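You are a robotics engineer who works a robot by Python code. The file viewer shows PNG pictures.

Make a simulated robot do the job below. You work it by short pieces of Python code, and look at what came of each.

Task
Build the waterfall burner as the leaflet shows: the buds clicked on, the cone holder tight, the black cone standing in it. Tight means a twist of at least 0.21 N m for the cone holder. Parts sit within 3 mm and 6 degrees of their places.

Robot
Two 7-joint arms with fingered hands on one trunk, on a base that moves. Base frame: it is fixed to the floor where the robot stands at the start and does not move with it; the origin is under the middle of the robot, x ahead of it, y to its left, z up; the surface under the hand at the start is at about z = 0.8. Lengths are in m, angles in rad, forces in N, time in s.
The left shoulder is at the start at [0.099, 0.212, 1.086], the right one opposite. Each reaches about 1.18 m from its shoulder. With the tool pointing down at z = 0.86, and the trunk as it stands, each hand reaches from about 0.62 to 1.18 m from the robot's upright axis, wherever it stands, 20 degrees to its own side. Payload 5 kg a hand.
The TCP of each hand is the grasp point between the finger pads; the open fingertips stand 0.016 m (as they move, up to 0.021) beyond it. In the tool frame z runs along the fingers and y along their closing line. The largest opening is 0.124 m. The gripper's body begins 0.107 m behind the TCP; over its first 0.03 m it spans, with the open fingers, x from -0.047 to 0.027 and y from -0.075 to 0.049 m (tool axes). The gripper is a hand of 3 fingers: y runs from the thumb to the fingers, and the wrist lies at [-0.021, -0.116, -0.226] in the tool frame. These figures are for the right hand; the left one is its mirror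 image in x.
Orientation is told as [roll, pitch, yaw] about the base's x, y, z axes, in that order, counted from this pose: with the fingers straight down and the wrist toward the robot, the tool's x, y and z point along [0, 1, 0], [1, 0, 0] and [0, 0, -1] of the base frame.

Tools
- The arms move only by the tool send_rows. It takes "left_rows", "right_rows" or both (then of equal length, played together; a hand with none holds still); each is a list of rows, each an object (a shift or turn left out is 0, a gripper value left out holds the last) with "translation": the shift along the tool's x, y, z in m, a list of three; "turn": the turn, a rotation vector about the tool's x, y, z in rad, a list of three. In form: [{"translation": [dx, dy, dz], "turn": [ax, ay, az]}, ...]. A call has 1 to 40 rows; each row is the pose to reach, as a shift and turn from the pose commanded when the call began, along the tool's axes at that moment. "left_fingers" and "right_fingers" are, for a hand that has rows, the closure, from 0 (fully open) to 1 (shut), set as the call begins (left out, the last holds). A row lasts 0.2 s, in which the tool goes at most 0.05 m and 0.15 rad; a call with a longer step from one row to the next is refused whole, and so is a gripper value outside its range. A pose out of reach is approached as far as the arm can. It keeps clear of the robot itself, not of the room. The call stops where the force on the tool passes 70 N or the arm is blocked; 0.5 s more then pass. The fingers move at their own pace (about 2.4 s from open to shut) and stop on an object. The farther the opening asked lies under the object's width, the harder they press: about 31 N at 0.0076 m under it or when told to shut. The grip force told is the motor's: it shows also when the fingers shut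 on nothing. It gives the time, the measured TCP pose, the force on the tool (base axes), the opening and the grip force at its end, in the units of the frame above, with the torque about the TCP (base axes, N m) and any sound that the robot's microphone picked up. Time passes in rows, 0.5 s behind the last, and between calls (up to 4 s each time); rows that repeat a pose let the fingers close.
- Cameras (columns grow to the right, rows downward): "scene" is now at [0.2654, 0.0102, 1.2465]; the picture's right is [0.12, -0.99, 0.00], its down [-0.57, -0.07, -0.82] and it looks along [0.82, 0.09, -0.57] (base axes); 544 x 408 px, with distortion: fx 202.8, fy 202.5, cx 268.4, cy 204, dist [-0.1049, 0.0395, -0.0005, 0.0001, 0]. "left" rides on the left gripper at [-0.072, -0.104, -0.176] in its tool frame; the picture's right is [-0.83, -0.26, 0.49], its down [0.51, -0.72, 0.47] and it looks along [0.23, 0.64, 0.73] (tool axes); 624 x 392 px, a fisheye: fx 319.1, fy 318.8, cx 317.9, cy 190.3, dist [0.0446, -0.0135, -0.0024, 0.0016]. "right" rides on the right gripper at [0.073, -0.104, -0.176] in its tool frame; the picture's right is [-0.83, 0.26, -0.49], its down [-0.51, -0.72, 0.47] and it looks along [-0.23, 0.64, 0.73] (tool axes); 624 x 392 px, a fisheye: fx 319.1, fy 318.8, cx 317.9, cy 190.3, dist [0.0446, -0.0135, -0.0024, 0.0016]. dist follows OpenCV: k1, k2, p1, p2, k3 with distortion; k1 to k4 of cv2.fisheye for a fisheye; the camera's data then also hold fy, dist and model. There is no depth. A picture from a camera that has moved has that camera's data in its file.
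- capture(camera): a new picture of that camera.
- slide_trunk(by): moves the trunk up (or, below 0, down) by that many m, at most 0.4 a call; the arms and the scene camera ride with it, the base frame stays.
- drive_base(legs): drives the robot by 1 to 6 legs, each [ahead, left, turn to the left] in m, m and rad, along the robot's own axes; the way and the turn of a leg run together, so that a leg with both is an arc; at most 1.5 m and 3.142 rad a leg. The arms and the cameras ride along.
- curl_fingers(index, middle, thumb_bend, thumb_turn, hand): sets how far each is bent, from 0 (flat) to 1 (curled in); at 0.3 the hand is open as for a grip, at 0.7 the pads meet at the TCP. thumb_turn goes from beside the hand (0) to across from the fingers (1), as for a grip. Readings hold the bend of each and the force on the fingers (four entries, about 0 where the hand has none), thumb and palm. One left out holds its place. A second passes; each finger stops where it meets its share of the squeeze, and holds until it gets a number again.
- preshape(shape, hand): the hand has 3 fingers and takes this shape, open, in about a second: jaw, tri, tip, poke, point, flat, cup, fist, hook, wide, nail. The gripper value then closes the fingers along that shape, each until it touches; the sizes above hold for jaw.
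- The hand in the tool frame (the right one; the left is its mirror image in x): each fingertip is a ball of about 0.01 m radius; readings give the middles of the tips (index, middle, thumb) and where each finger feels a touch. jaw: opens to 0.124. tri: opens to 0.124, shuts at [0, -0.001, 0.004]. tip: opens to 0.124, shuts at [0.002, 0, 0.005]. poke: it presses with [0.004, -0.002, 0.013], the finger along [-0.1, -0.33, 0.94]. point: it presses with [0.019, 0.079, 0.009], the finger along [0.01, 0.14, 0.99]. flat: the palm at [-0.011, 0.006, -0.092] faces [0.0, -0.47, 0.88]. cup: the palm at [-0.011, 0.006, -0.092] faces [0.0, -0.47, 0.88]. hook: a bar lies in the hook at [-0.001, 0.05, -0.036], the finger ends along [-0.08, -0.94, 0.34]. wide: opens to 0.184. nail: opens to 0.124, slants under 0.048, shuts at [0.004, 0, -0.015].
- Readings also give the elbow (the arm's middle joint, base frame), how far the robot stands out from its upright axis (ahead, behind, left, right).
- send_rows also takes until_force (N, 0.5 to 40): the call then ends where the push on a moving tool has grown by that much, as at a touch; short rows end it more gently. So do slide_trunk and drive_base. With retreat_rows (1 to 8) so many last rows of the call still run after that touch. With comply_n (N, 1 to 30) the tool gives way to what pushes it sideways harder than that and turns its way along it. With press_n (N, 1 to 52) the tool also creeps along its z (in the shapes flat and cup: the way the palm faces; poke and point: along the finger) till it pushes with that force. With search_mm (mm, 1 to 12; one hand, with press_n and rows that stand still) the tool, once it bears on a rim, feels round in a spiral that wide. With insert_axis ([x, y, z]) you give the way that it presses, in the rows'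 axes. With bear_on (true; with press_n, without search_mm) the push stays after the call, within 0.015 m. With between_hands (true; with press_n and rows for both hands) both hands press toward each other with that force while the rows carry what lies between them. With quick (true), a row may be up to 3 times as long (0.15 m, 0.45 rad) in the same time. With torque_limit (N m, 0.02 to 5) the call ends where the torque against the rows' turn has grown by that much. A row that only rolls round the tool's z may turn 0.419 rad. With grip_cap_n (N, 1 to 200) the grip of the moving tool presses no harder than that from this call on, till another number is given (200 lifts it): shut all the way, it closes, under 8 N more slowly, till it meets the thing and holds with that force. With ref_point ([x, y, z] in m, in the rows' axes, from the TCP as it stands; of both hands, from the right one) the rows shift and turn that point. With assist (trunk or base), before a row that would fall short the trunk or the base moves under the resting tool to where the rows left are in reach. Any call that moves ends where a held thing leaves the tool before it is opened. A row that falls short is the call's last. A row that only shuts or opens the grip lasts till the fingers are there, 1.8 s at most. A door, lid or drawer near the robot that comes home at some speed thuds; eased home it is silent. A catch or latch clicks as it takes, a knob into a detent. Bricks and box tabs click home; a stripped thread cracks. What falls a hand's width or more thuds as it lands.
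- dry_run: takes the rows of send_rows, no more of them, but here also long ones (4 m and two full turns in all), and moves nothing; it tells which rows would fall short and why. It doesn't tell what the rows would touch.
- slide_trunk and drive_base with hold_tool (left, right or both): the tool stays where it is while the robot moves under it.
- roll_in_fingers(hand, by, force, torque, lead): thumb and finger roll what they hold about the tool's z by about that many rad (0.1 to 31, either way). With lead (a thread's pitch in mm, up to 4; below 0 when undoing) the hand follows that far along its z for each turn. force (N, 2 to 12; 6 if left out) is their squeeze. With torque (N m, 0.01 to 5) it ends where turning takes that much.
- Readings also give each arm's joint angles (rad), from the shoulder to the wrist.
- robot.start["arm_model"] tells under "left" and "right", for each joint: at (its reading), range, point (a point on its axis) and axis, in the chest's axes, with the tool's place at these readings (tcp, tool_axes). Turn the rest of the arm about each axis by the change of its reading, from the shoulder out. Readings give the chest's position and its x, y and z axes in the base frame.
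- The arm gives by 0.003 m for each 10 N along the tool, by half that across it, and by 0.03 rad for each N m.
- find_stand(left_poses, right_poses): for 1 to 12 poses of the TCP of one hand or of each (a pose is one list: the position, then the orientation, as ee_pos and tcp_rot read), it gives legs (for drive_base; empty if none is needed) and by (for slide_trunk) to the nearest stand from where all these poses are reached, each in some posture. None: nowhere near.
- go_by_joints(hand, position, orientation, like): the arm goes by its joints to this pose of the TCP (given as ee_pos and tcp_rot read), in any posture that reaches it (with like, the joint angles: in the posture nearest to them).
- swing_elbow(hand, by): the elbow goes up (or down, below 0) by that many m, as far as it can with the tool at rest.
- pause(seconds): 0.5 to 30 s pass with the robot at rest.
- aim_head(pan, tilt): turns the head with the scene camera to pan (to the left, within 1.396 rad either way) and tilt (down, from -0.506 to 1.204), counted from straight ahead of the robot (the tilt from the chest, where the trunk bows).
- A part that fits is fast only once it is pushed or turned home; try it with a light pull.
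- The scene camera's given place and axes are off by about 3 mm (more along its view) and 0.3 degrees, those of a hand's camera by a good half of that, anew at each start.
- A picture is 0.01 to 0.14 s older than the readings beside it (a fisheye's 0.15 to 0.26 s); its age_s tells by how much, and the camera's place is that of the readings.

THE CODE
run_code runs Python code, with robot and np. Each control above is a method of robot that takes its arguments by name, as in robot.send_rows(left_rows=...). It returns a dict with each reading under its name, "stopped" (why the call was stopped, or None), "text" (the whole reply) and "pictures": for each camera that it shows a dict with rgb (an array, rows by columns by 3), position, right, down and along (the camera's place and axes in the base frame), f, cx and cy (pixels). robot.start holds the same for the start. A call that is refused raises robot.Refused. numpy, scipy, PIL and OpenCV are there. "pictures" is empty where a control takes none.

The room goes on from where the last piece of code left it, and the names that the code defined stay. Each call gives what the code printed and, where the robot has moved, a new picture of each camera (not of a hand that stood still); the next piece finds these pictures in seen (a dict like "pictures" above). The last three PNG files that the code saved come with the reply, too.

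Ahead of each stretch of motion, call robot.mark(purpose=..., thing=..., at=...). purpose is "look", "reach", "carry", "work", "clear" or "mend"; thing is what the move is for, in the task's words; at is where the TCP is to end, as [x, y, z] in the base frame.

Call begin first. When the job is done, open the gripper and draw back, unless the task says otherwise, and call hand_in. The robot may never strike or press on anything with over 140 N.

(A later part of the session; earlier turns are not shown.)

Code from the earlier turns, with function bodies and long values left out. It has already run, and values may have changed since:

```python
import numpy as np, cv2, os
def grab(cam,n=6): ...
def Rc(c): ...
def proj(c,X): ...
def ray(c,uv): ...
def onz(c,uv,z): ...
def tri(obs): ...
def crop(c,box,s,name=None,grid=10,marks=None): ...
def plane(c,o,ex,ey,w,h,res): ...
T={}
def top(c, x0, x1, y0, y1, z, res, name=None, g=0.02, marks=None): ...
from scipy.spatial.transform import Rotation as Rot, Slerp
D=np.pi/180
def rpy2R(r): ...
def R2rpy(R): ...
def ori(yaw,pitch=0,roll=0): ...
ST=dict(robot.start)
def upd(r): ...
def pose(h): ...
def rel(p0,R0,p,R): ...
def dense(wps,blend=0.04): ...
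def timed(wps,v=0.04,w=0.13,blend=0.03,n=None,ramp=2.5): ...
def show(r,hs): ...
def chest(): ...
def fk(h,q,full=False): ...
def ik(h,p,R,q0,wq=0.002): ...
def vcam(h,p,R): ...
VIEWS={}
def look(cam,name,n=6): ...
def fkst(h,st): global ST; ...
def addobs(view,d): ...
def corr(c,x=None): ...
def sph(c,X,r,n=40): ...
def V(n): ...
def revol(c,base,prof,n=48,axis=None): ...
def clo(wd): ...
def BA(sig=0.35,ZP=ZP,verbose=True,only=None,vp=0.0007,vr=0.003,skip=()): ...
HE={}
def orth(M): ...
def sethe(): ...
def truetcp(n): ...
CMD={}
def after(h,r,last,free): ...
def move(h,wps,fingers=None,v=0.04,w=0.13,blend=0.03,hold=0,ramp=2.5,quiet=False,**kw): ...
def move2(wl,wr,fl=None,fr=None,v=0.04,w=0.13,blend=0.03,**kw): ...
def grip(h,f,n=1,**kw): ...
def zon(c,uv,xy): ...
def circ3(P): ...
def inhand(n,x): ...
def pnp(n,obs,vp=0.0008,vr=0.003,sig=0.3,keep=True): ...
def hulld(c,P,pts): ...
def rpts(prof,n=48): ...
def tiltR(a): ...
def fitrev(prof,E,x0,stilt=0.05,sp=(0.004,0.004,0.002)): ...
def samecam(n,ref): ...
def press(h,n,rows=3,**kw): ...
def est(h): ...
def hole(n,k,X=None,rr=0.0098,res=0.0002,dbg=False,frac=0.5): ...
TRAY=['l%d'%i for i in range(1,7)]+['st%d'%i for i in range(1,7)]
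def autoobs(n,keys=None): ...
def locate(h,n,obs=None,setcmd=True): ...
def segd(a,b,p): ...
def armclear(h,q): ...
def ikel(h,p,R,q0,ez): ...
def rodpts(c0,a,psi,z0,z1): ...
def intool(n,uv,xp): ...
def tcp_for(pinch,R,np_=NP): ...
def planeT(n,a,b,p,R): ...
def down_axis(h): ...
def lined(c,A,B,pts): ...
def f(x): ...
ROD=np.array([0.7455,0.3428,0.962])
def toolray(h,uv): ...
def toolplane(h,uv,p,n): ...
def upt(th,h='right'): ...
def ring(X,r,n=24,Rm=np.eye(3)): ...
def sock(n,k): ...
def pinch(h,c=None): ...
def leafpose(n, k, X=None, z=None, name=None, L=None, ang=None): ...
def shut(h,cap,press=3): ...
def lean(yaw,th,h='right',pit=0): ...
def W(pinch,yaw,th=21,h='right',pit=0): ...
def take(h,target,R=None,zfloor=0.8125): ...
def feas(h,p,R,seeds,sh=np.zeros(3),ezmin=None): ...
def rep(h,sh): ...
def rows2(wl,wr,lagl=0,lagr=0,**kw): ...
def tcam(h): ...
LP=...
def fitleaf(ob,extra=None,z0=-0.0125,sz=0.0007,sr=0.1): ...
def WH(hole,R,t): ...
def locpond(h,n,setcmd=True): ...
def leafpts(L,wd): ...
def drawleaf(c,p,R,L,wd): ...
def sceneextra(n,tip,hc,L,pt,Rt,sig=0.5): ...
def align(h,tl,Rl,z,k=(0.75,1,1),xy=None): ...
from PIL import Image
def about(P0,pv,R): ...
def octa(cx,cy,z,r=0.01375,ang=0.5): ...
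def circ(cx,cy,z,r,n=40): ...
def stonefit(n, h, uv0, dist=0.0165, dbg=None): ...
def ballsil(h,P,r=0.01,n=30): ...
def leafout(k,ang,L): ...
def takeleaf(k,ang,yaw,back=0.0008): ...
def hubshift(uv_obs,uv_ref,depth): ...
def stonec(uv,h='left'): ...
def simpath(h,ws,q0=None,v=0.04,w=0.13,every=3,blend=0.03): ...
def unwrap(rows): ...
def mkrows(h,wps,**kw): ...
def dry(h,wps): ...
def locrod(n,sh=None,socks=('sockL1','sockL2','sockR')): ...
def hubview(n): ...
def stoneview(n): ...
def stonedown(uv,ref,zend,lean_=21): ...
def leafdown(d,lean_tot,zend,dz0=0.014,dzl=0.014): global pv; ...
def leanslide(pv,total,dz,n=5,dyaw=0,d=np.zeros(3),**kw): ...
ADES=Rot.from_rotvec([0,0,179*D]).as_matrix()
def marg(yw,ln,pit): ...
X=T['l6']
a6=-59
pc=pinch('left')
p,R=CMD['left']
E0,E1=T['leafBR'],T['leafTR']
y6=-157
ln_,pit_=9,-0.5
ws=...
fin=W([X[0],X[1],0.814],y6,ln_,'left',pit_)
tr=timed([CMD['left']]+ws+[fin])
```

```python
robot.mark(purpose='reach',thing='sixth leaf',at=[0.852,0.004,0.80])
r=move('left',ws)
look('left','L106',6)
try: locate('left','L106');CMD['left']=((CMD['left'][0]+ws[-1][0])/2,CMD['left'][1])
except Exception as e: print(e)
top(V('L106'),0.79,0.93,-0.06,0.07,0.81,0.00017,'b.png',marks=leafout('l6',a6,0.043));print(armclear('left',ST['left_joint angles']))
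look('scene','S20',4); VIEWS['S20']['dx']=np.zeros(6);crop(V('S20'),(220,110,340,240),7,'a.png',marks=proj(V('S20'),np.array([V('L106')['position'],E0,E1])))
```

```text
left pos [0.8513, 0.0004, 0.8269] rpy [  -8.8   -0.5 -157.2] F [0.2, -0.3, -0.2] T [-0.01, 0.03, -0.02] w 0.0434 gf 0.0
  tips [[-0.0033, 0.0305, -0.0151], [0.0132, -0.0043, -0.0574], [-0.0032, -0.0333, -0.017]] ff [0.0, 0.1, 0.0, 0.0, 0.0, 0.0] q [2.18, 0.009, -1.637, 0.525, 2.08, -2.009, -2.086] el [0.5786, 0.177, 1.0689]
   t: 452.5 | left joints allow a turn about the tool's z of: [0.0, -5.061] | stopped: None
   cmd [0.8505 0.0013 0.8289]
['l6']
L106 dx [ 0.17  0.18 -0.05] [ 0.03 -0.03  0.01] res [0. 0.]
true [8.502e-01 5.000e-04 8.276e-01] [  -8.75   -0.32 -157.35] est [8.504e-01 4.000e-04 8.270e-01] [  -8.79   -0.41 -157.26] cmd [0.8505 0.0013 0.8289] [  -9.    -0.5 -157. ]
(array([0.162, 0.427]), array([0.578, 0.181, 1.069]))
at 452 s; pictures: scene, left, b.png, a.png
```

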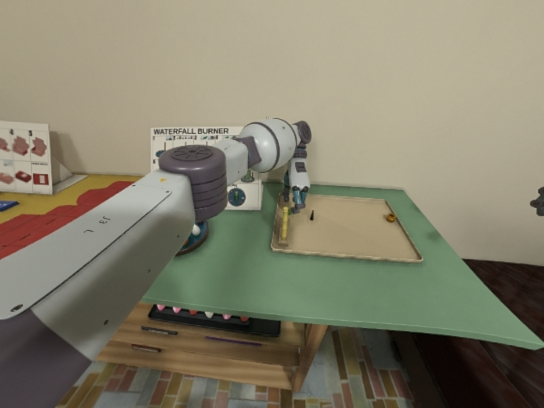

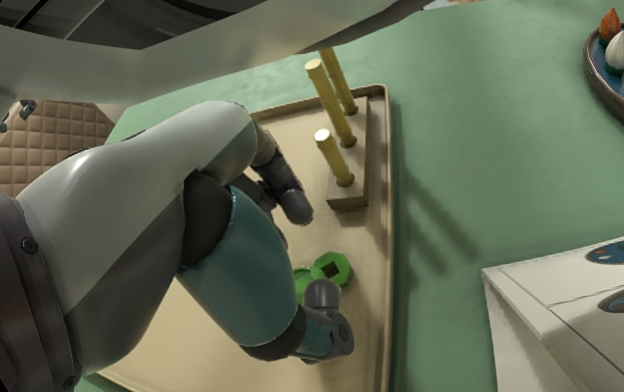

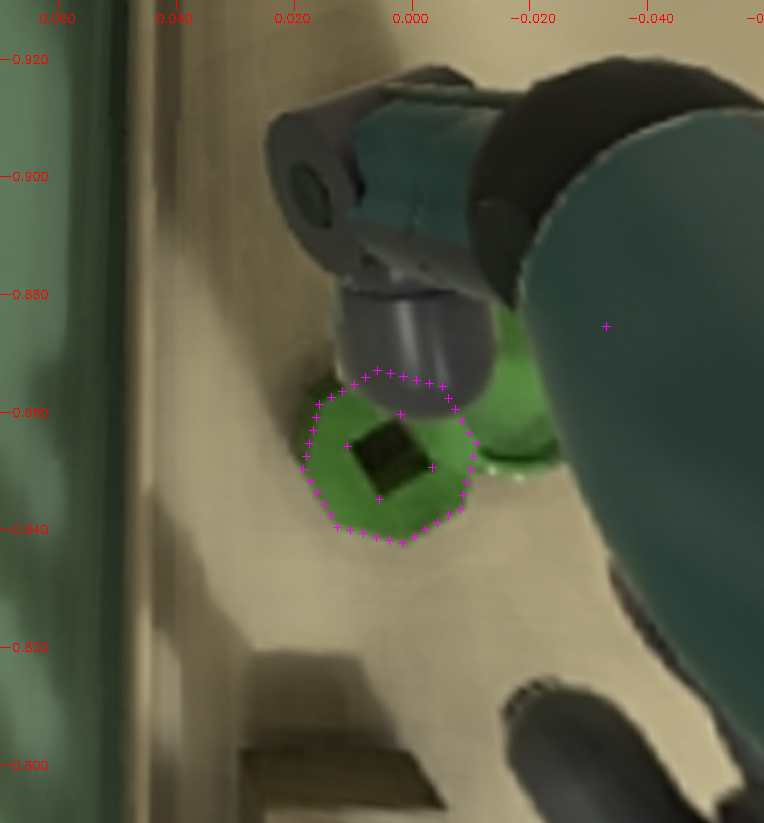

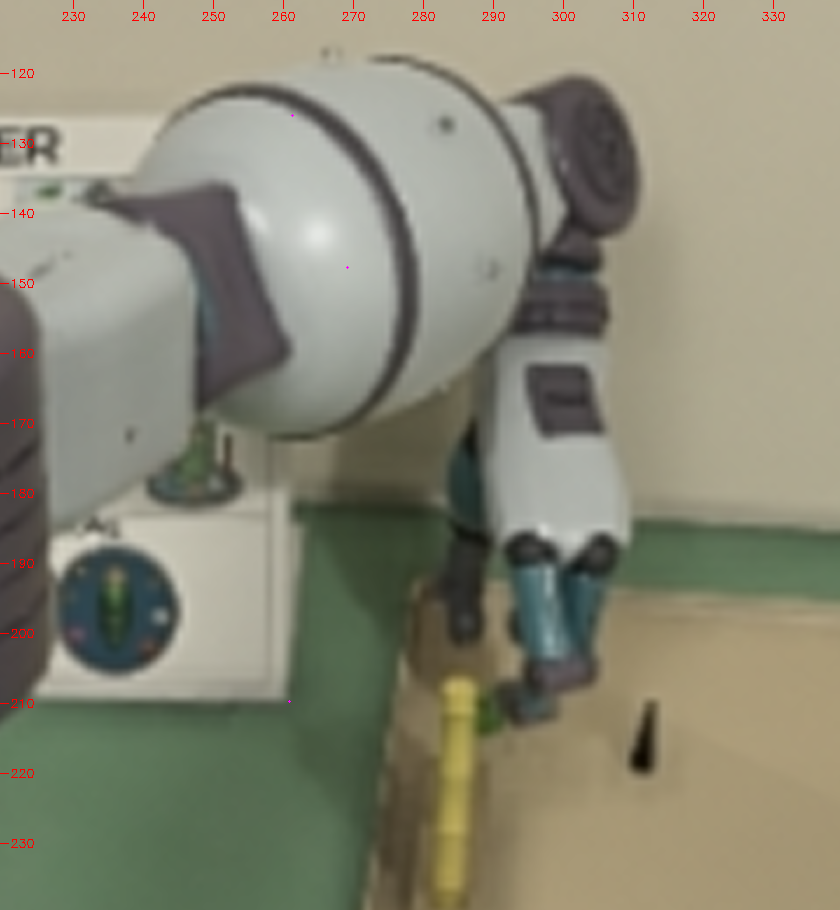

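```python
c=V('L106');pts=np.array([E0+(E1-E0)*t for t in np.linspace(0,0.5,11)]);print(proj(c,pts).round(0).tolist())
crop(c,(440,230,624,392),4,'a.png',marks=proj(c,pts))
```

```text
[[477.0, 271.0], [480.0, 274.0], [485.0, 278.0], [490.0, 282.0], [495.0, 288.0], [502.0, 294.0], [511.0, 302.0], [521.0, 312.0], [534.0, 325.0], [550.0, 341.0], [572.0, 362.0]]
at 452 s; pictures: a.png
```

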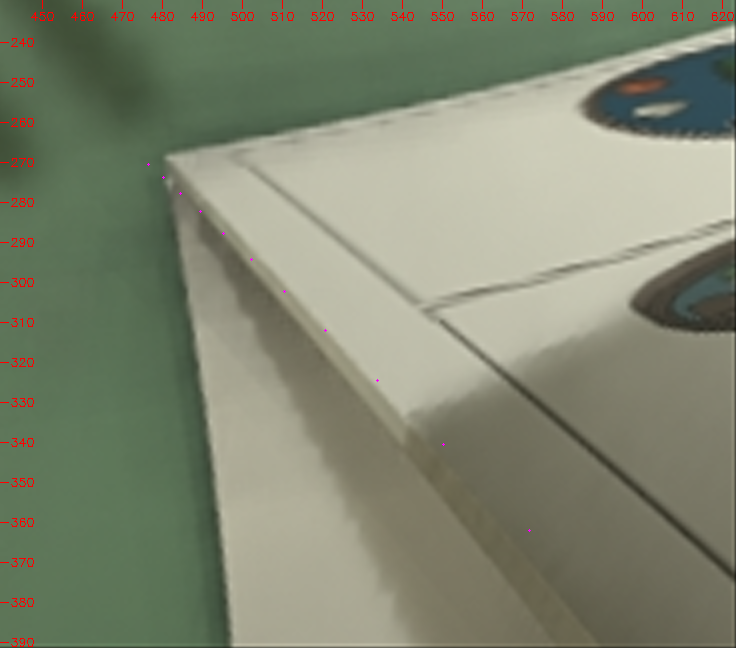

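```python
d=np.array([np.cos((y6+90)*D),np.sin((y6+90)*D),0])
r=take('left',T['l6']-d*0.0005,lean(y6,ln_,'left',pit_))
look('left','L107',4);crop(VIEWS['L107'],(260,190,380,310),6,'a.png')
```

```text
left pos [0.852, 0.0034, 0.7982] rpy [  -9.    -0.5 -156.9] F [0.7, 1.0, 1.9] T [0.02, -0.01, 0.01] w 0.0433 gf 0.0
  tips [[-0.0033, 0.0305, -0.0151], [0.0132, -0.0043, -0.0574], [-0.003, -0.0317, -0.017]] ff [0.0, 0.0, 0.1, 0.0, 0.5, 0.0] q [2.145, -0.01, -1.632, 0.473, 2.042, -2.0, -2.121] el [0.5741, 0.1719, 1.0538]
   t: 454.6 | left_touch: [-, -, [0.0022, -0.0239, -0.006]] | left joints allow a turn about the tool's z of: [0.0, -5.061] | stopped in row 8 (left hand): the force on the tool changed by as much as was asked; the commanded pose now lies on the row's line, as far along as the tool got | stopped: stopped in row 8 (left hand): the force on the tool changed by as much as was asked; the commanded pose now lies on the row's line, as far along as the tool got
   cmd [0.8523 0.004  0.7985]
pinch [0.8522 0.0045 0.8146]
at 455 s; pictures: scene, left, a.png
```

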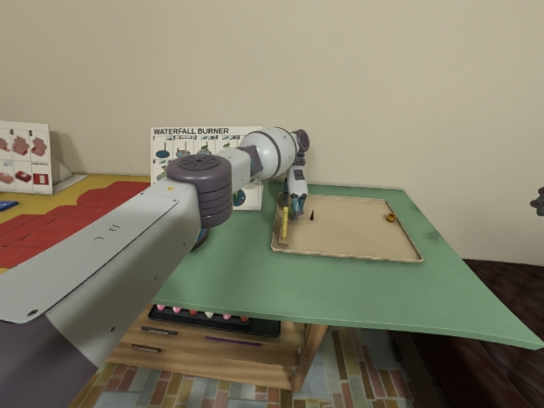

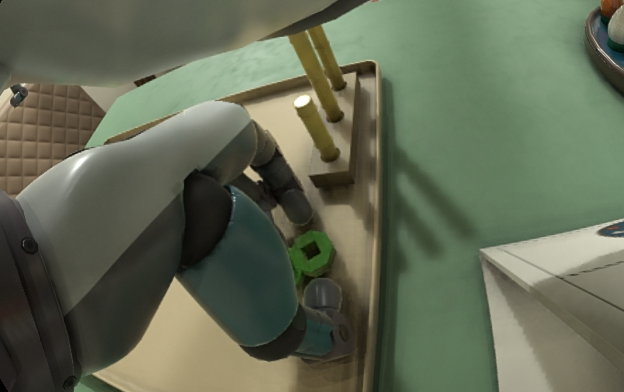

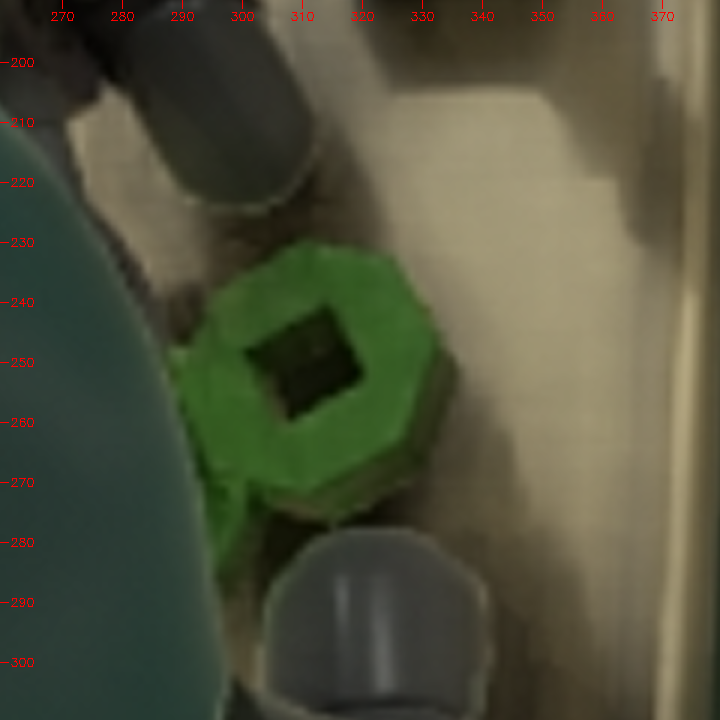

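```python
r=shut('left',12)
robot.mark(purpose='carry',thing='sixth leaf',at=[0.7455,0.3445,0.94])
p,R=CMD['left'];pc=pinch('left')
r=move('left',[(p+[0,0,0.008],R),W(pc+[-0.001,-0.002,0.035],y6,8,'left',1)],v=0.008,ramp=1.5,blend=0.004)
look('left','L108',4);crop(VIEWS['L108'],(270,205,350,290),9,'a.png')
```

```text
left pos [0.8512, 0.0039, 0.7979] rpy [  -9.    -0.5 -156.9] F [0.1, 0.8, 4.6] T [0.03, -0.09, 0.0] w 0.0221 gf 11.5
  tips [[-0.0043, 0.02, -0.0143], [0.0137, -0.0025, -0.0704], [-0.0034, -0.0234, -0.0168]] ff [10.3, 0.0, 0.1, 0.1, 12.2, 0.0] q [2.143, -0.007, -1.63, 0.476, 2.04, -2.0, -2.119] el [0.577, 0.1696, 1.0491]
   t: 457.1 | left_mean force: [0.52, 0.02, 3.37] | left_touch: [[-0.0023, 0.0129, -0.0111], -, [0.001, -0.0146, -0.0092]] | right_mean force: [-0.22, -0.17, 0.15] | left joints allow a turn about the tool's z of: [0.0, -5.061] | stopped: None
left pos [0.8522, 0.0033, 0.8303] rpy [  -8.3    1.  -156.9] F [0.5, -0.1, -0.7] T [0.02, 0.02, 0.0] w 0.021 gf 12.1
  tips [[-0.0043, 0.0193, -0.0154], [0.0137, -0.0025, -0.0704], [-0.0032, -0.022, -0.0161]] ff [9.1, 0.0, 0.1, 0.0, 8.7, 0.0] q [2.178, 0.037, -1.593, 0.574, 2.039, -1.995, -2.056] el [0.5777, 0.1912, 1.0692]
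   t: 458.6 | left_touch: [[-0.003, 0.0125, -0.0101], -, [-0.0009, -0.0165, -0.0112]] | left joints allow a turn about the tool's z of: [0.175, -5.061] | stopped: None
   cmd [0.851  0.0029 0.8329]
at 459 s; pictures: scene, left, a.png
```

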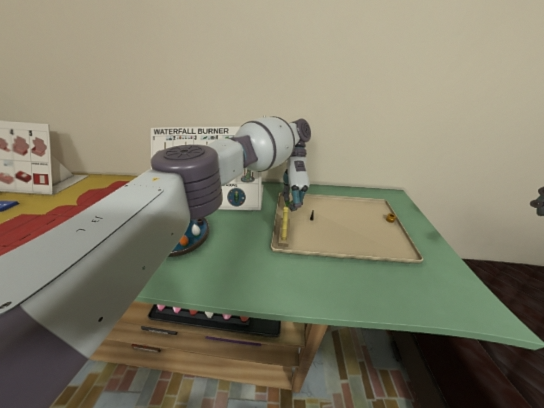

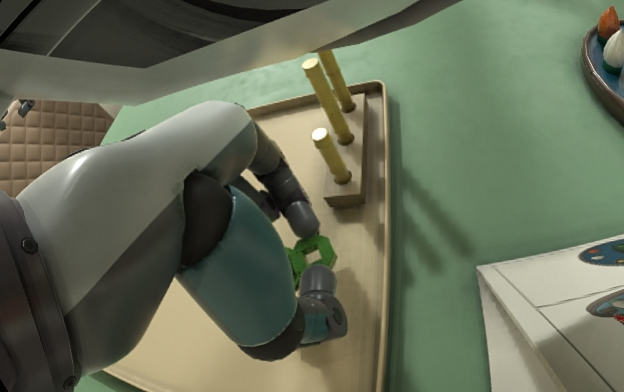

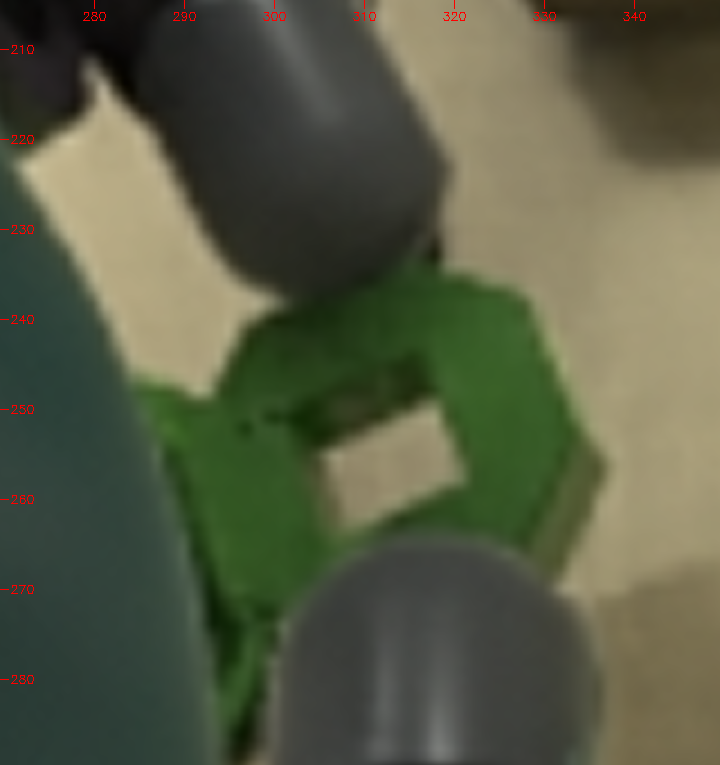

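```python
TRAY.remove('l6')
ob={'h--':(316.3,243.3),'h+-':(301.3,250.8),'h-+':(321.5,257.8),'g+-':(305,255),'v2':(328,237.3),'v3':(333.8,252.7),'b3':(337,256.7)}
tl,Rl=fitleaf(ob,z0=-0.0125,sr=0.2)
crop(VIEWS['L108'],(270,205,350,290),9,'a.png',marks=proj(tcam('left'),np.array(list(LP.values()))@Rl.T+tl))
Rr=ADES@Rl.T;print(R2rpy(Rr)/D);p,R=CMD['left']
ws=[W([0.84,-0.01,0.93],y6+2,6,'left',2),W([0.80,0.05,1.005],-122,5,'left',1),W([0.775,0.14,1.012],-55,6,'left',0),W([0.76,0.23,1.012],15,8,'left',0),WH([0.748,0.325,1.003],Rot.from_rotvec([0,0,-12*D]).as_matrix()@Rr,tl),WH([ROD[0]+0.0015,ROD[1]-0.001,0.985],Rr,tl)]
rows=mkrows('left',ws,v=0.04,w=0.14,blend=0.025);print(len(rows));print(robot.dry_run(left_rows=rows)['text'])
tr=timed([CMD['left']]+ws,v=0.04,w=0.14,blend=0.025);print([round(segd(E0,E1,a+B@HE['left'][0])[0],3) for a,B in tr[:12]])
```

```text
leaf in tool [-0.0021 -0.003  -0.0126] roll,sag,yaw [ -4.4 -11.9   2.6] sd [1.5 1.3 0.7] res [-0.7  0.9 -0.3 -0.6  0.1 -0.3  0.6 -0.5 -0.6  0.6  0.6 -0.4  0.3  0.3
 -0.1 -0.4 -1.   0.2]
[-11.99409941   4.05147148  85.98703194]
35
every row is in reach
left fingertips at the last pose, as now bent (base frame): [[0.752, 0.363, 0.986], [0.721, 0.346, 1.039], [0.747, 0.321, 0.99]]
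[np.float64(0.056), np.float64(0.071), np.float64(0.095), np.float64(0.121), np.float64(0.149), np.float64(0.18), np.float64(0.212), np.float64(0.235), np.float64(0.254), np.float64(0.271), np.float64(0.288), np.float64(0.303)]
at 459 s; pictures: scene, a.png
```

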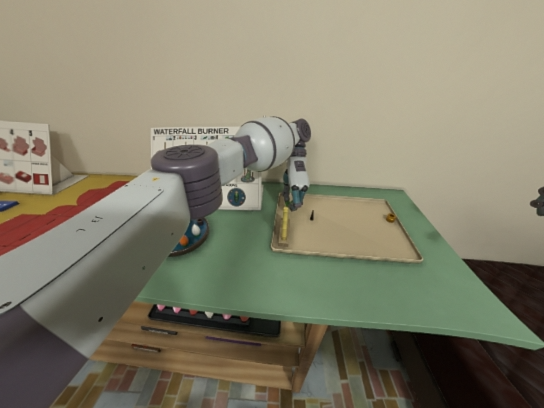

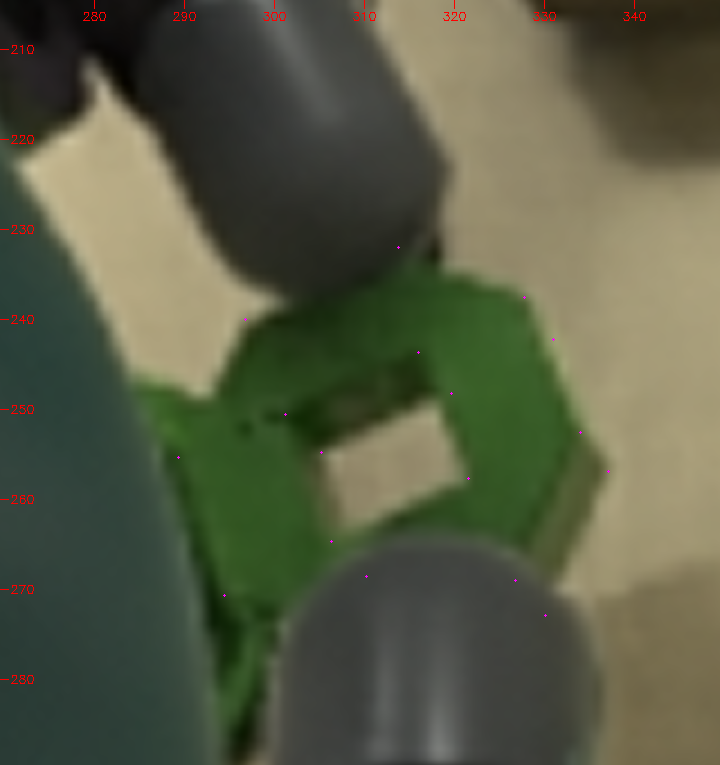

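```python
Rr=lean(86.5,11.5,'left',2.8)
ws[-2]=WH([0.748,0.325,1.003],Rot.from_rotvec([0,0,-12*D]).as_matrix()@Rr,tl);ws[-1]=WH([ROD[0]+0.0015,ROD[1]-0.001,0.985],Rr,tl)
r=move('left',ws,v=0.04,w=0.14,blend=0.025)
look('left','L109',8);crop(VIEWS['L109'],(280,220,360,295),11,'a.png',grid=5)
look('scene','S21',6); VIEWS['S21']['dx']=np.zeros(6);crop(V('S21'),(145,155,215,225),11,'b.png')
```

```text
left pos [0.7471, 0.3431, 0.9728] rpy [-11.8   2.9  86.7] F [0.1, -0.6, -0.3] T [0.0, -0.01, 0.02] w 0.0209 gf 11.8
  tips [[-0.0048, 0.0191, -0.0143], [0.013, -0.0018, -0.0707], [-0.0031, -0.0235, -0.0178]] ff [10.3, 0.1, 0.1, 0.0, 9.9, 0.0] q [2.628, 0.942, -1.862, 1.92, 1.286, -1.881, 2.447] el [0.3861, 0.5803, 1.198]
   t: 466.0 | left_touch: [[-0.0025, 0.0126, -0.0089], -, [0.0002, -0.0149, -0.0088]] | left joints allow a turn about the tool's z of: [5.236, -0.698] | stopped: None
   cmd [0.7476 0.3442 0.9722]
at 466 s; pictures: scene, left, a.png, b.png
```

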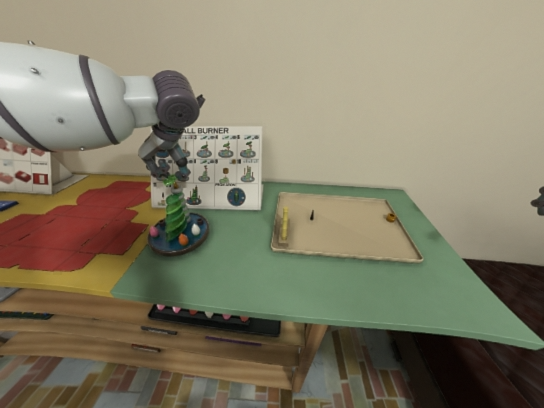

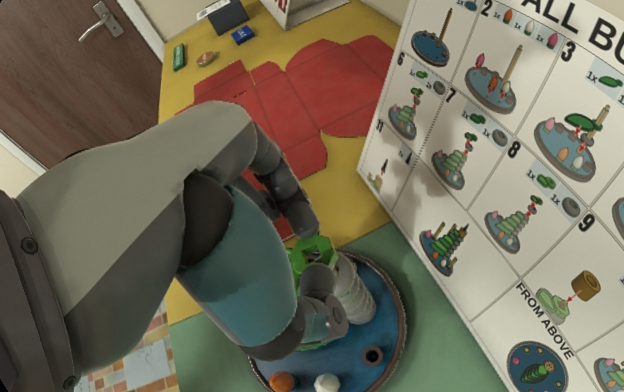

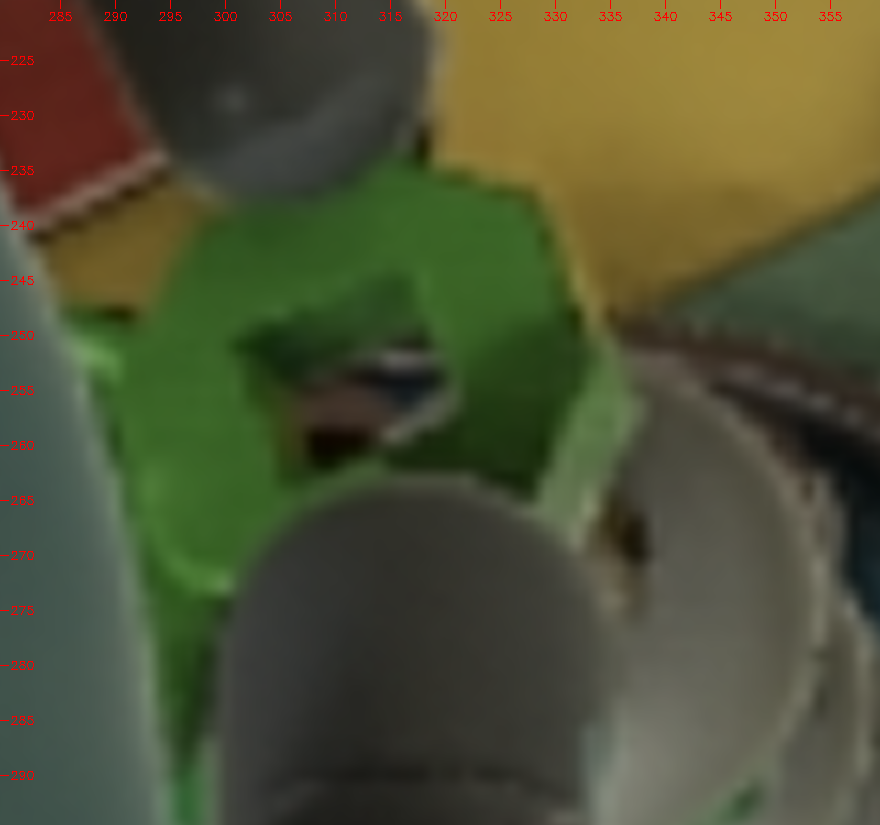

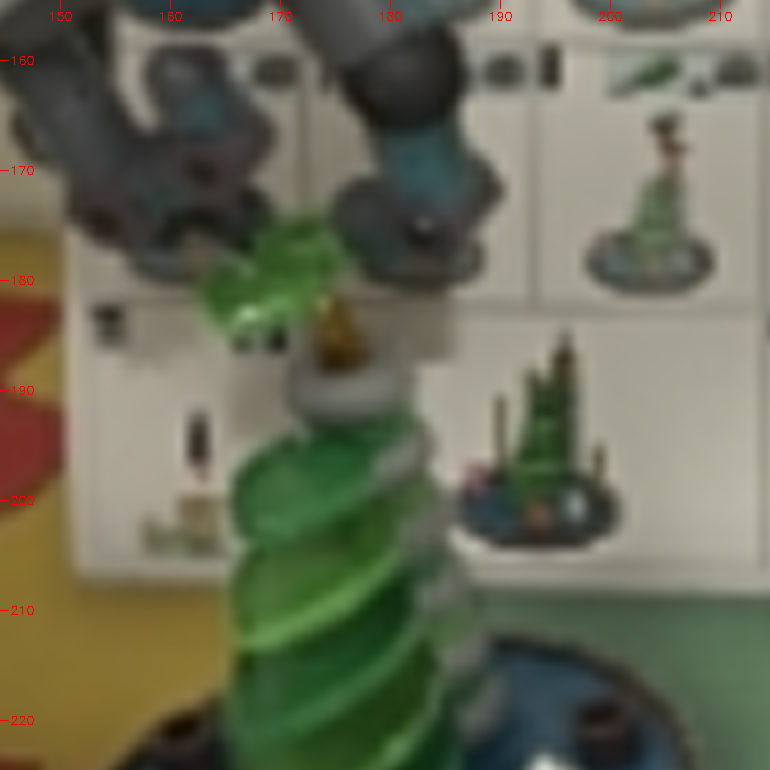

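```python
cmd0=CMD['left']
ob={'h--':(316.5,243.8),'h+-':(300.8,250.3),'h++':(305,264.5),'h-+':(321.5,256.5),'g+-':(306,255.3),'v2':(328.5,237),'v3':(333.7,251.3),'b3':(337.7,256.7)}
tl,Rl=fitleaf(ob,z0=-0.0125,sr=0.2)
pt,Rt,pe=locrod('L109',None,('sockR',))
print('hole true',(pt+Rt@tl).round(4),'est',(pe+Rt@tl).round(4),'leaf err',Rot.from_matrix((Rt@Rl).T@ADES).as_rotvec()/D)
def stonesil(z): return np.vstack([circ(ROD[0],ROD[1],z+0.0075*np.sin(a),0.0105+0.0075*np.cos(a),36) for a in (0,0.6)])
c=V('L109');crop(c,(290,230,380,320),10,'a.png',marks=np.vstack([proj(c,stonesil(0.9363)),proj(c,rodpts(ROD,0.0098,-2*D,0.944,0.95)),proj(c,circ(*ROD[:2],0.962,0.0036,12))]))
c=V('L94');crop(c,(310,240,400,330),10,'b.png',marks=np.vstack([proj(c,stonesil(0.9133)),proj(c,rodpts(ROD,0.0098,-2*D,0.921,0.95))]))
```

```text
leaf in tool [-0.0024 -0.003  -0.0132] roll,sag,yaw [  1.2 -10.7   2.8] sd [1.3 1.1 0.7] res [-0.7 -1.1  1.6  0.   2.2 -1.6 -0.8  0.8  0.1  0.4 -1.4  0.6 -0.1  0.7
 -0.7  0.4 -1.   0.1 -0.9  0.2]
L109 dx [ 0.03 -0.44  0.24] [-0.09  0.    0.01] res [ 0.  -0.1]
true [0.7474 0.344  0.9722] [-11.66   2.78  86.69] est [0.7473 0.3442 0.9727] [-11.76   2.86  86.68] cmd [0.7476 0.3442 0.9722]
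hole true [0.747  0.3417 0.9858] est [0.7468 0.3419 0.9862] leaf err [-4.32047435 -0.85176793 -0.36378951]
at 466 s; pictures: a.png, b.png
```

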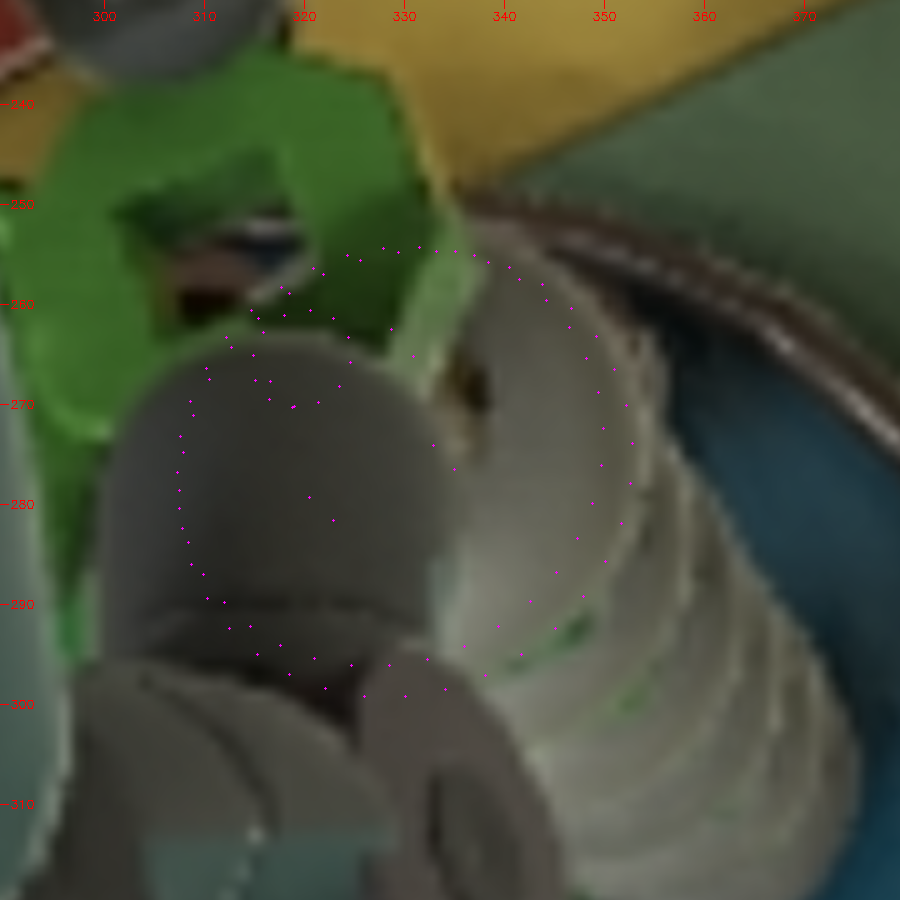

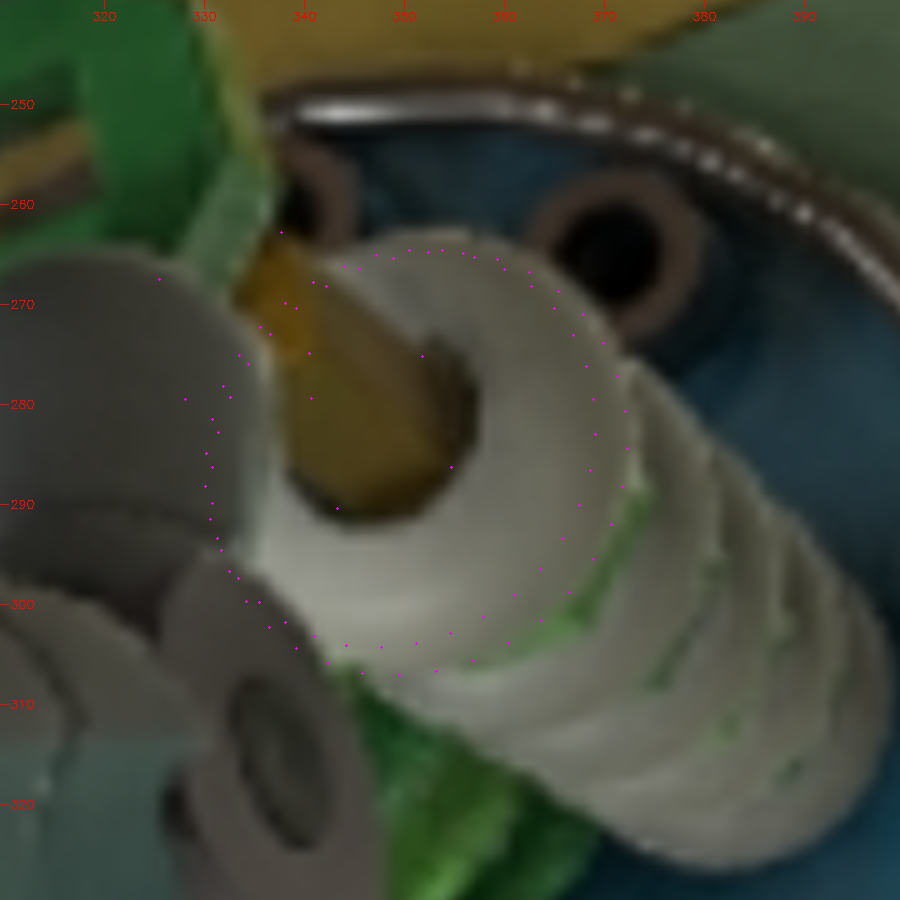

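```python
CMD['left']=((pt+pe+cmd0[0])/3,Rt)
w1=align('left',tl,Rl,0.976,k=(0.7,0.7,1),xy=(0.7468,0.3419));w2=(w1[0]+[0,0,-0.0135],w1[1]);print(R2rpy(w1[1])/D, w1[0]-CMD['left'][0])
r=move('left',[w1,w2],v=0.004,w=0.03,blend=0.001,ramp=1.5,until_force=2.5);hubview('L110')
```

```text
[-10.99030957  -0.17584997  86.33839632] [-0.00030603  0.00083238 -0.00977037]
left pos [0.7477, 0.3441, 0.949] rpy [-10.8  -0.3  86.2] F [-0.9, 0.1, 0.0] T [0.03, -0.02, 0.04] w 0.0209 gf 12.0
  tips [[-0.0048, 0.0191, -0.0143], [0.013, -0.0018, -0.0707], [-0.0031, -0.0235, -0.0178]] ff [10.2, 0.0, 0.1, 0.0, 10.1, 0.0] q [2.599, 0.925, -1.885, 1.93, 1.241, -1.895, 2.456] el [0.3951, 0.5722, 1.1939]
   t: 467.9 | left_touch: [[-0.0019, 0.0126, -0.0097], -, [-0.0003, -0.0147, -0.009]] | left joints allow a turn about the tool's z of: [5.236, -0.524] | stopped: None
   cmd [0.7471 0.3449 0.9491]
hole est [0.7471 0.3421 0.9626] leaf err [-1.2 -0.   0.1]
[[311.1 253.5]
 [315.5 258.6]]
at 468 s; pictures: scene, left, a.png
```

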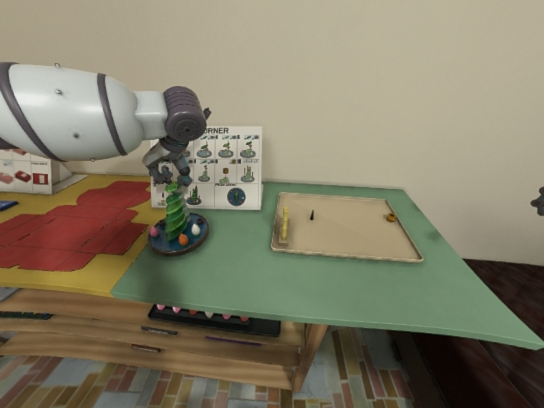

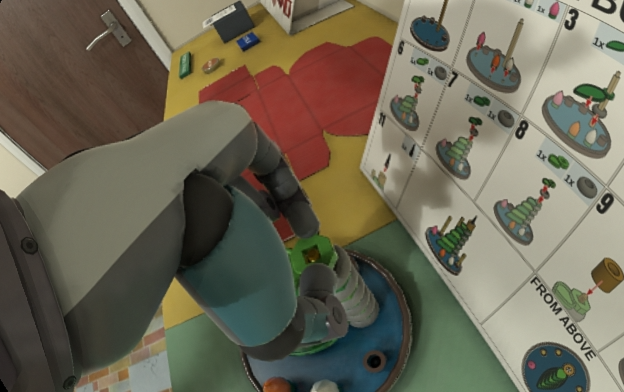

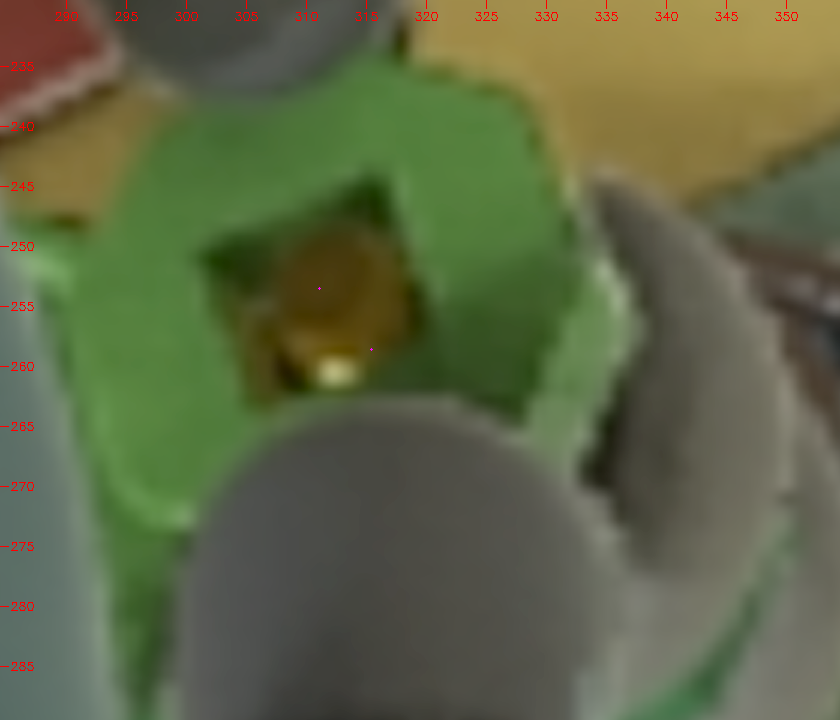

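```python
p,R=CMD['left'];d=np.array([0.0003,0.0001,0])
r=move('left',[(p+d+[0,0,-0.001],R),(p+d+[0,0,-0.016],R)],v=0.002,w=0.04,blend=0.0,ramp=1,until_force=5)
hubview('L111')
```

```text
left pos [0.7479, 0.3435, 0.9419] rpy [-10.8  -0.2  86.3] F [0.1, 0.6, 1.3] T [-0.03, -0.04, 0.02] w 0.021 gf 11.6
  tips [[-0.0048, 0.0191, -0.0143], [0.013, -0.0018, -0.0707], [-0.0031, -0.0235, -0.0178]] ff [10.5, 0.0, 0.0, 0.0, 10.2, 0.0] q [2.585, 0.925, -1.883, 1.932, 1.232, -1.89, 2.463] el [0.3973, 0.5746, 1.1855]
   t: 470.0 | left_touch: [[-0.0025, 0.013, -0.01], -, [-0.0005, -0.0152, -0.0092]] | left joints allow a turn about the tool's z of: [5.236, -0.524] | stopped in row 8 (left hand): the force on the tool changed by as much as was asked; the commanded pose now lies on the row's line, as far along as the tool got | stopped: stopped in row 8 (left hand): the force on the tool changed by as much as was asked; the commanded pose now lies on the row's line, as far along as the tool got
   cmd [0.7477 0.3445 0.942 ]
hole est [0.7474 0.3414 0.9554] leaf err [-1.2 -0.1  0.1]
[[311.1 253.5]
 [315.5 258.6]]
at 470 s; pictures: scene, left, a.png
```

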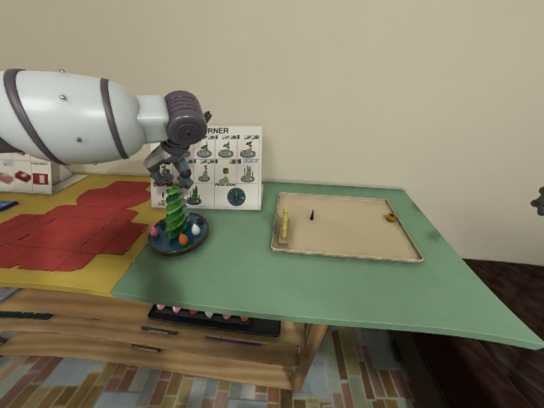

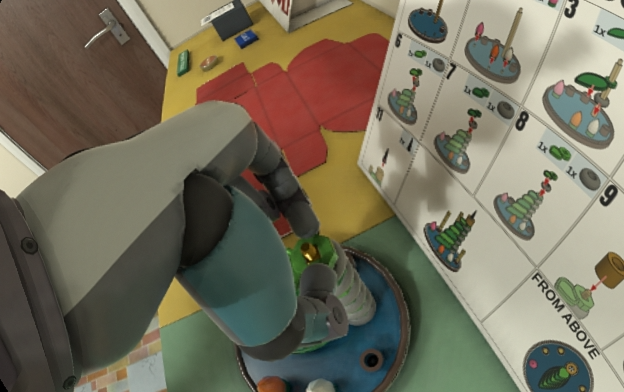

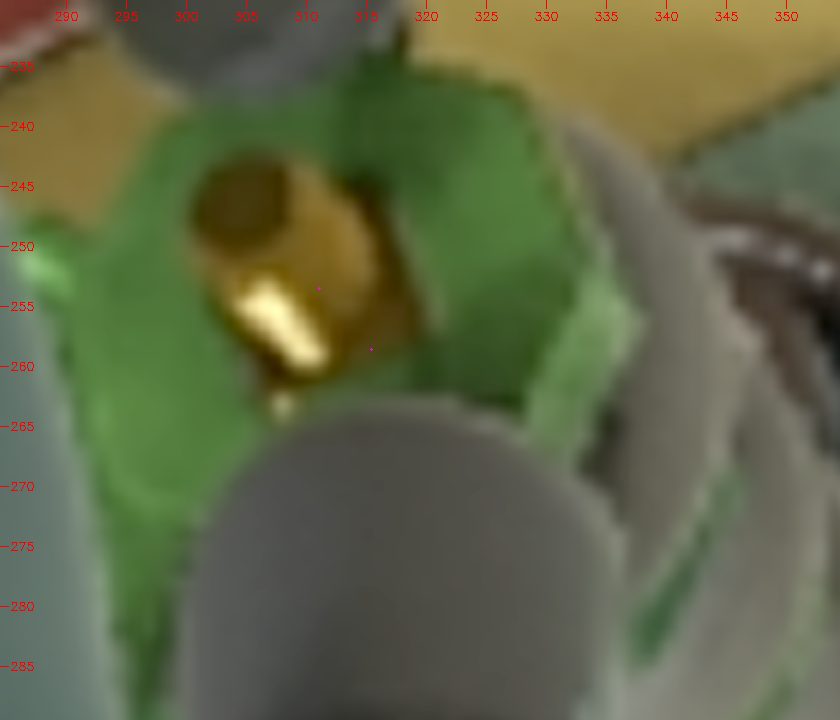

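```python
robot.mark(purpose='clear',thing='sixth leaf',at=[0.748,0.344,1.0])
p,R=CMD['left']
r=move('left',[(p+[0,0,0.0005],R)],fingers=clo(0.044),v=0.005,hold=1)
look('left','L112',6);crop(VIEWS['L112'],(275,215,365,305),9,'a.png')
print(T['holder'])
ims=[]
for n in('L32','L33','L38','L39','L72','L73','L82','L84'):
    c=V(n);u=proj(c,T['holder']);H=T['holder']
    m=np.vstack([proj(c,circ(H[0],H[1],0.8216,0.013,24)),proj(c,circ(H[0],H[1],0.8216,0.0075,16)),proj(c,circ(H[0],H[1],0.802,0.013,24))])
    ims.append(crop(c,(int(u[0])-35,int(u[1])-28,int(u[0])+35,int(u[1])+42),5,None,grid=0,marks=m))
Image.fromarray(np.vstack([np.hstack(ims[:4]),np.hstack(ims[4:])])).save('b.png')
```

```text
left pos [0.748, 0.3435, 0.9417] rpy [-10.7  -0.2  86.2] F [0.7, -0.8, 0.0] T [0.0, 0.0, -0.02] w 0.0438 gf 0.0
  tips [[-0.0033, 0.0322, -0.0143], [0.0133, -0.0036, -0.0573], [-0.0036, -0.0332, -0.016]] ff [0.0, 0.0, 0.0, 0.0, 0.0, 0.1] q [2.583, 0.925, -1.883, 1.932, 1.232, -1.89, 2.463] el [0.3973, 0.5746, 1.1855]
   t: 471.5 | left joints allow a turn about the tool's z of: [5.236, -0.524] | stopped: None
   cmd [0.7477 0.3445 0.9425]
[ 0.8501038  -0.35715387  0.82159972]
at 472 s; pictures: scene, left, a.png, b.png
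```

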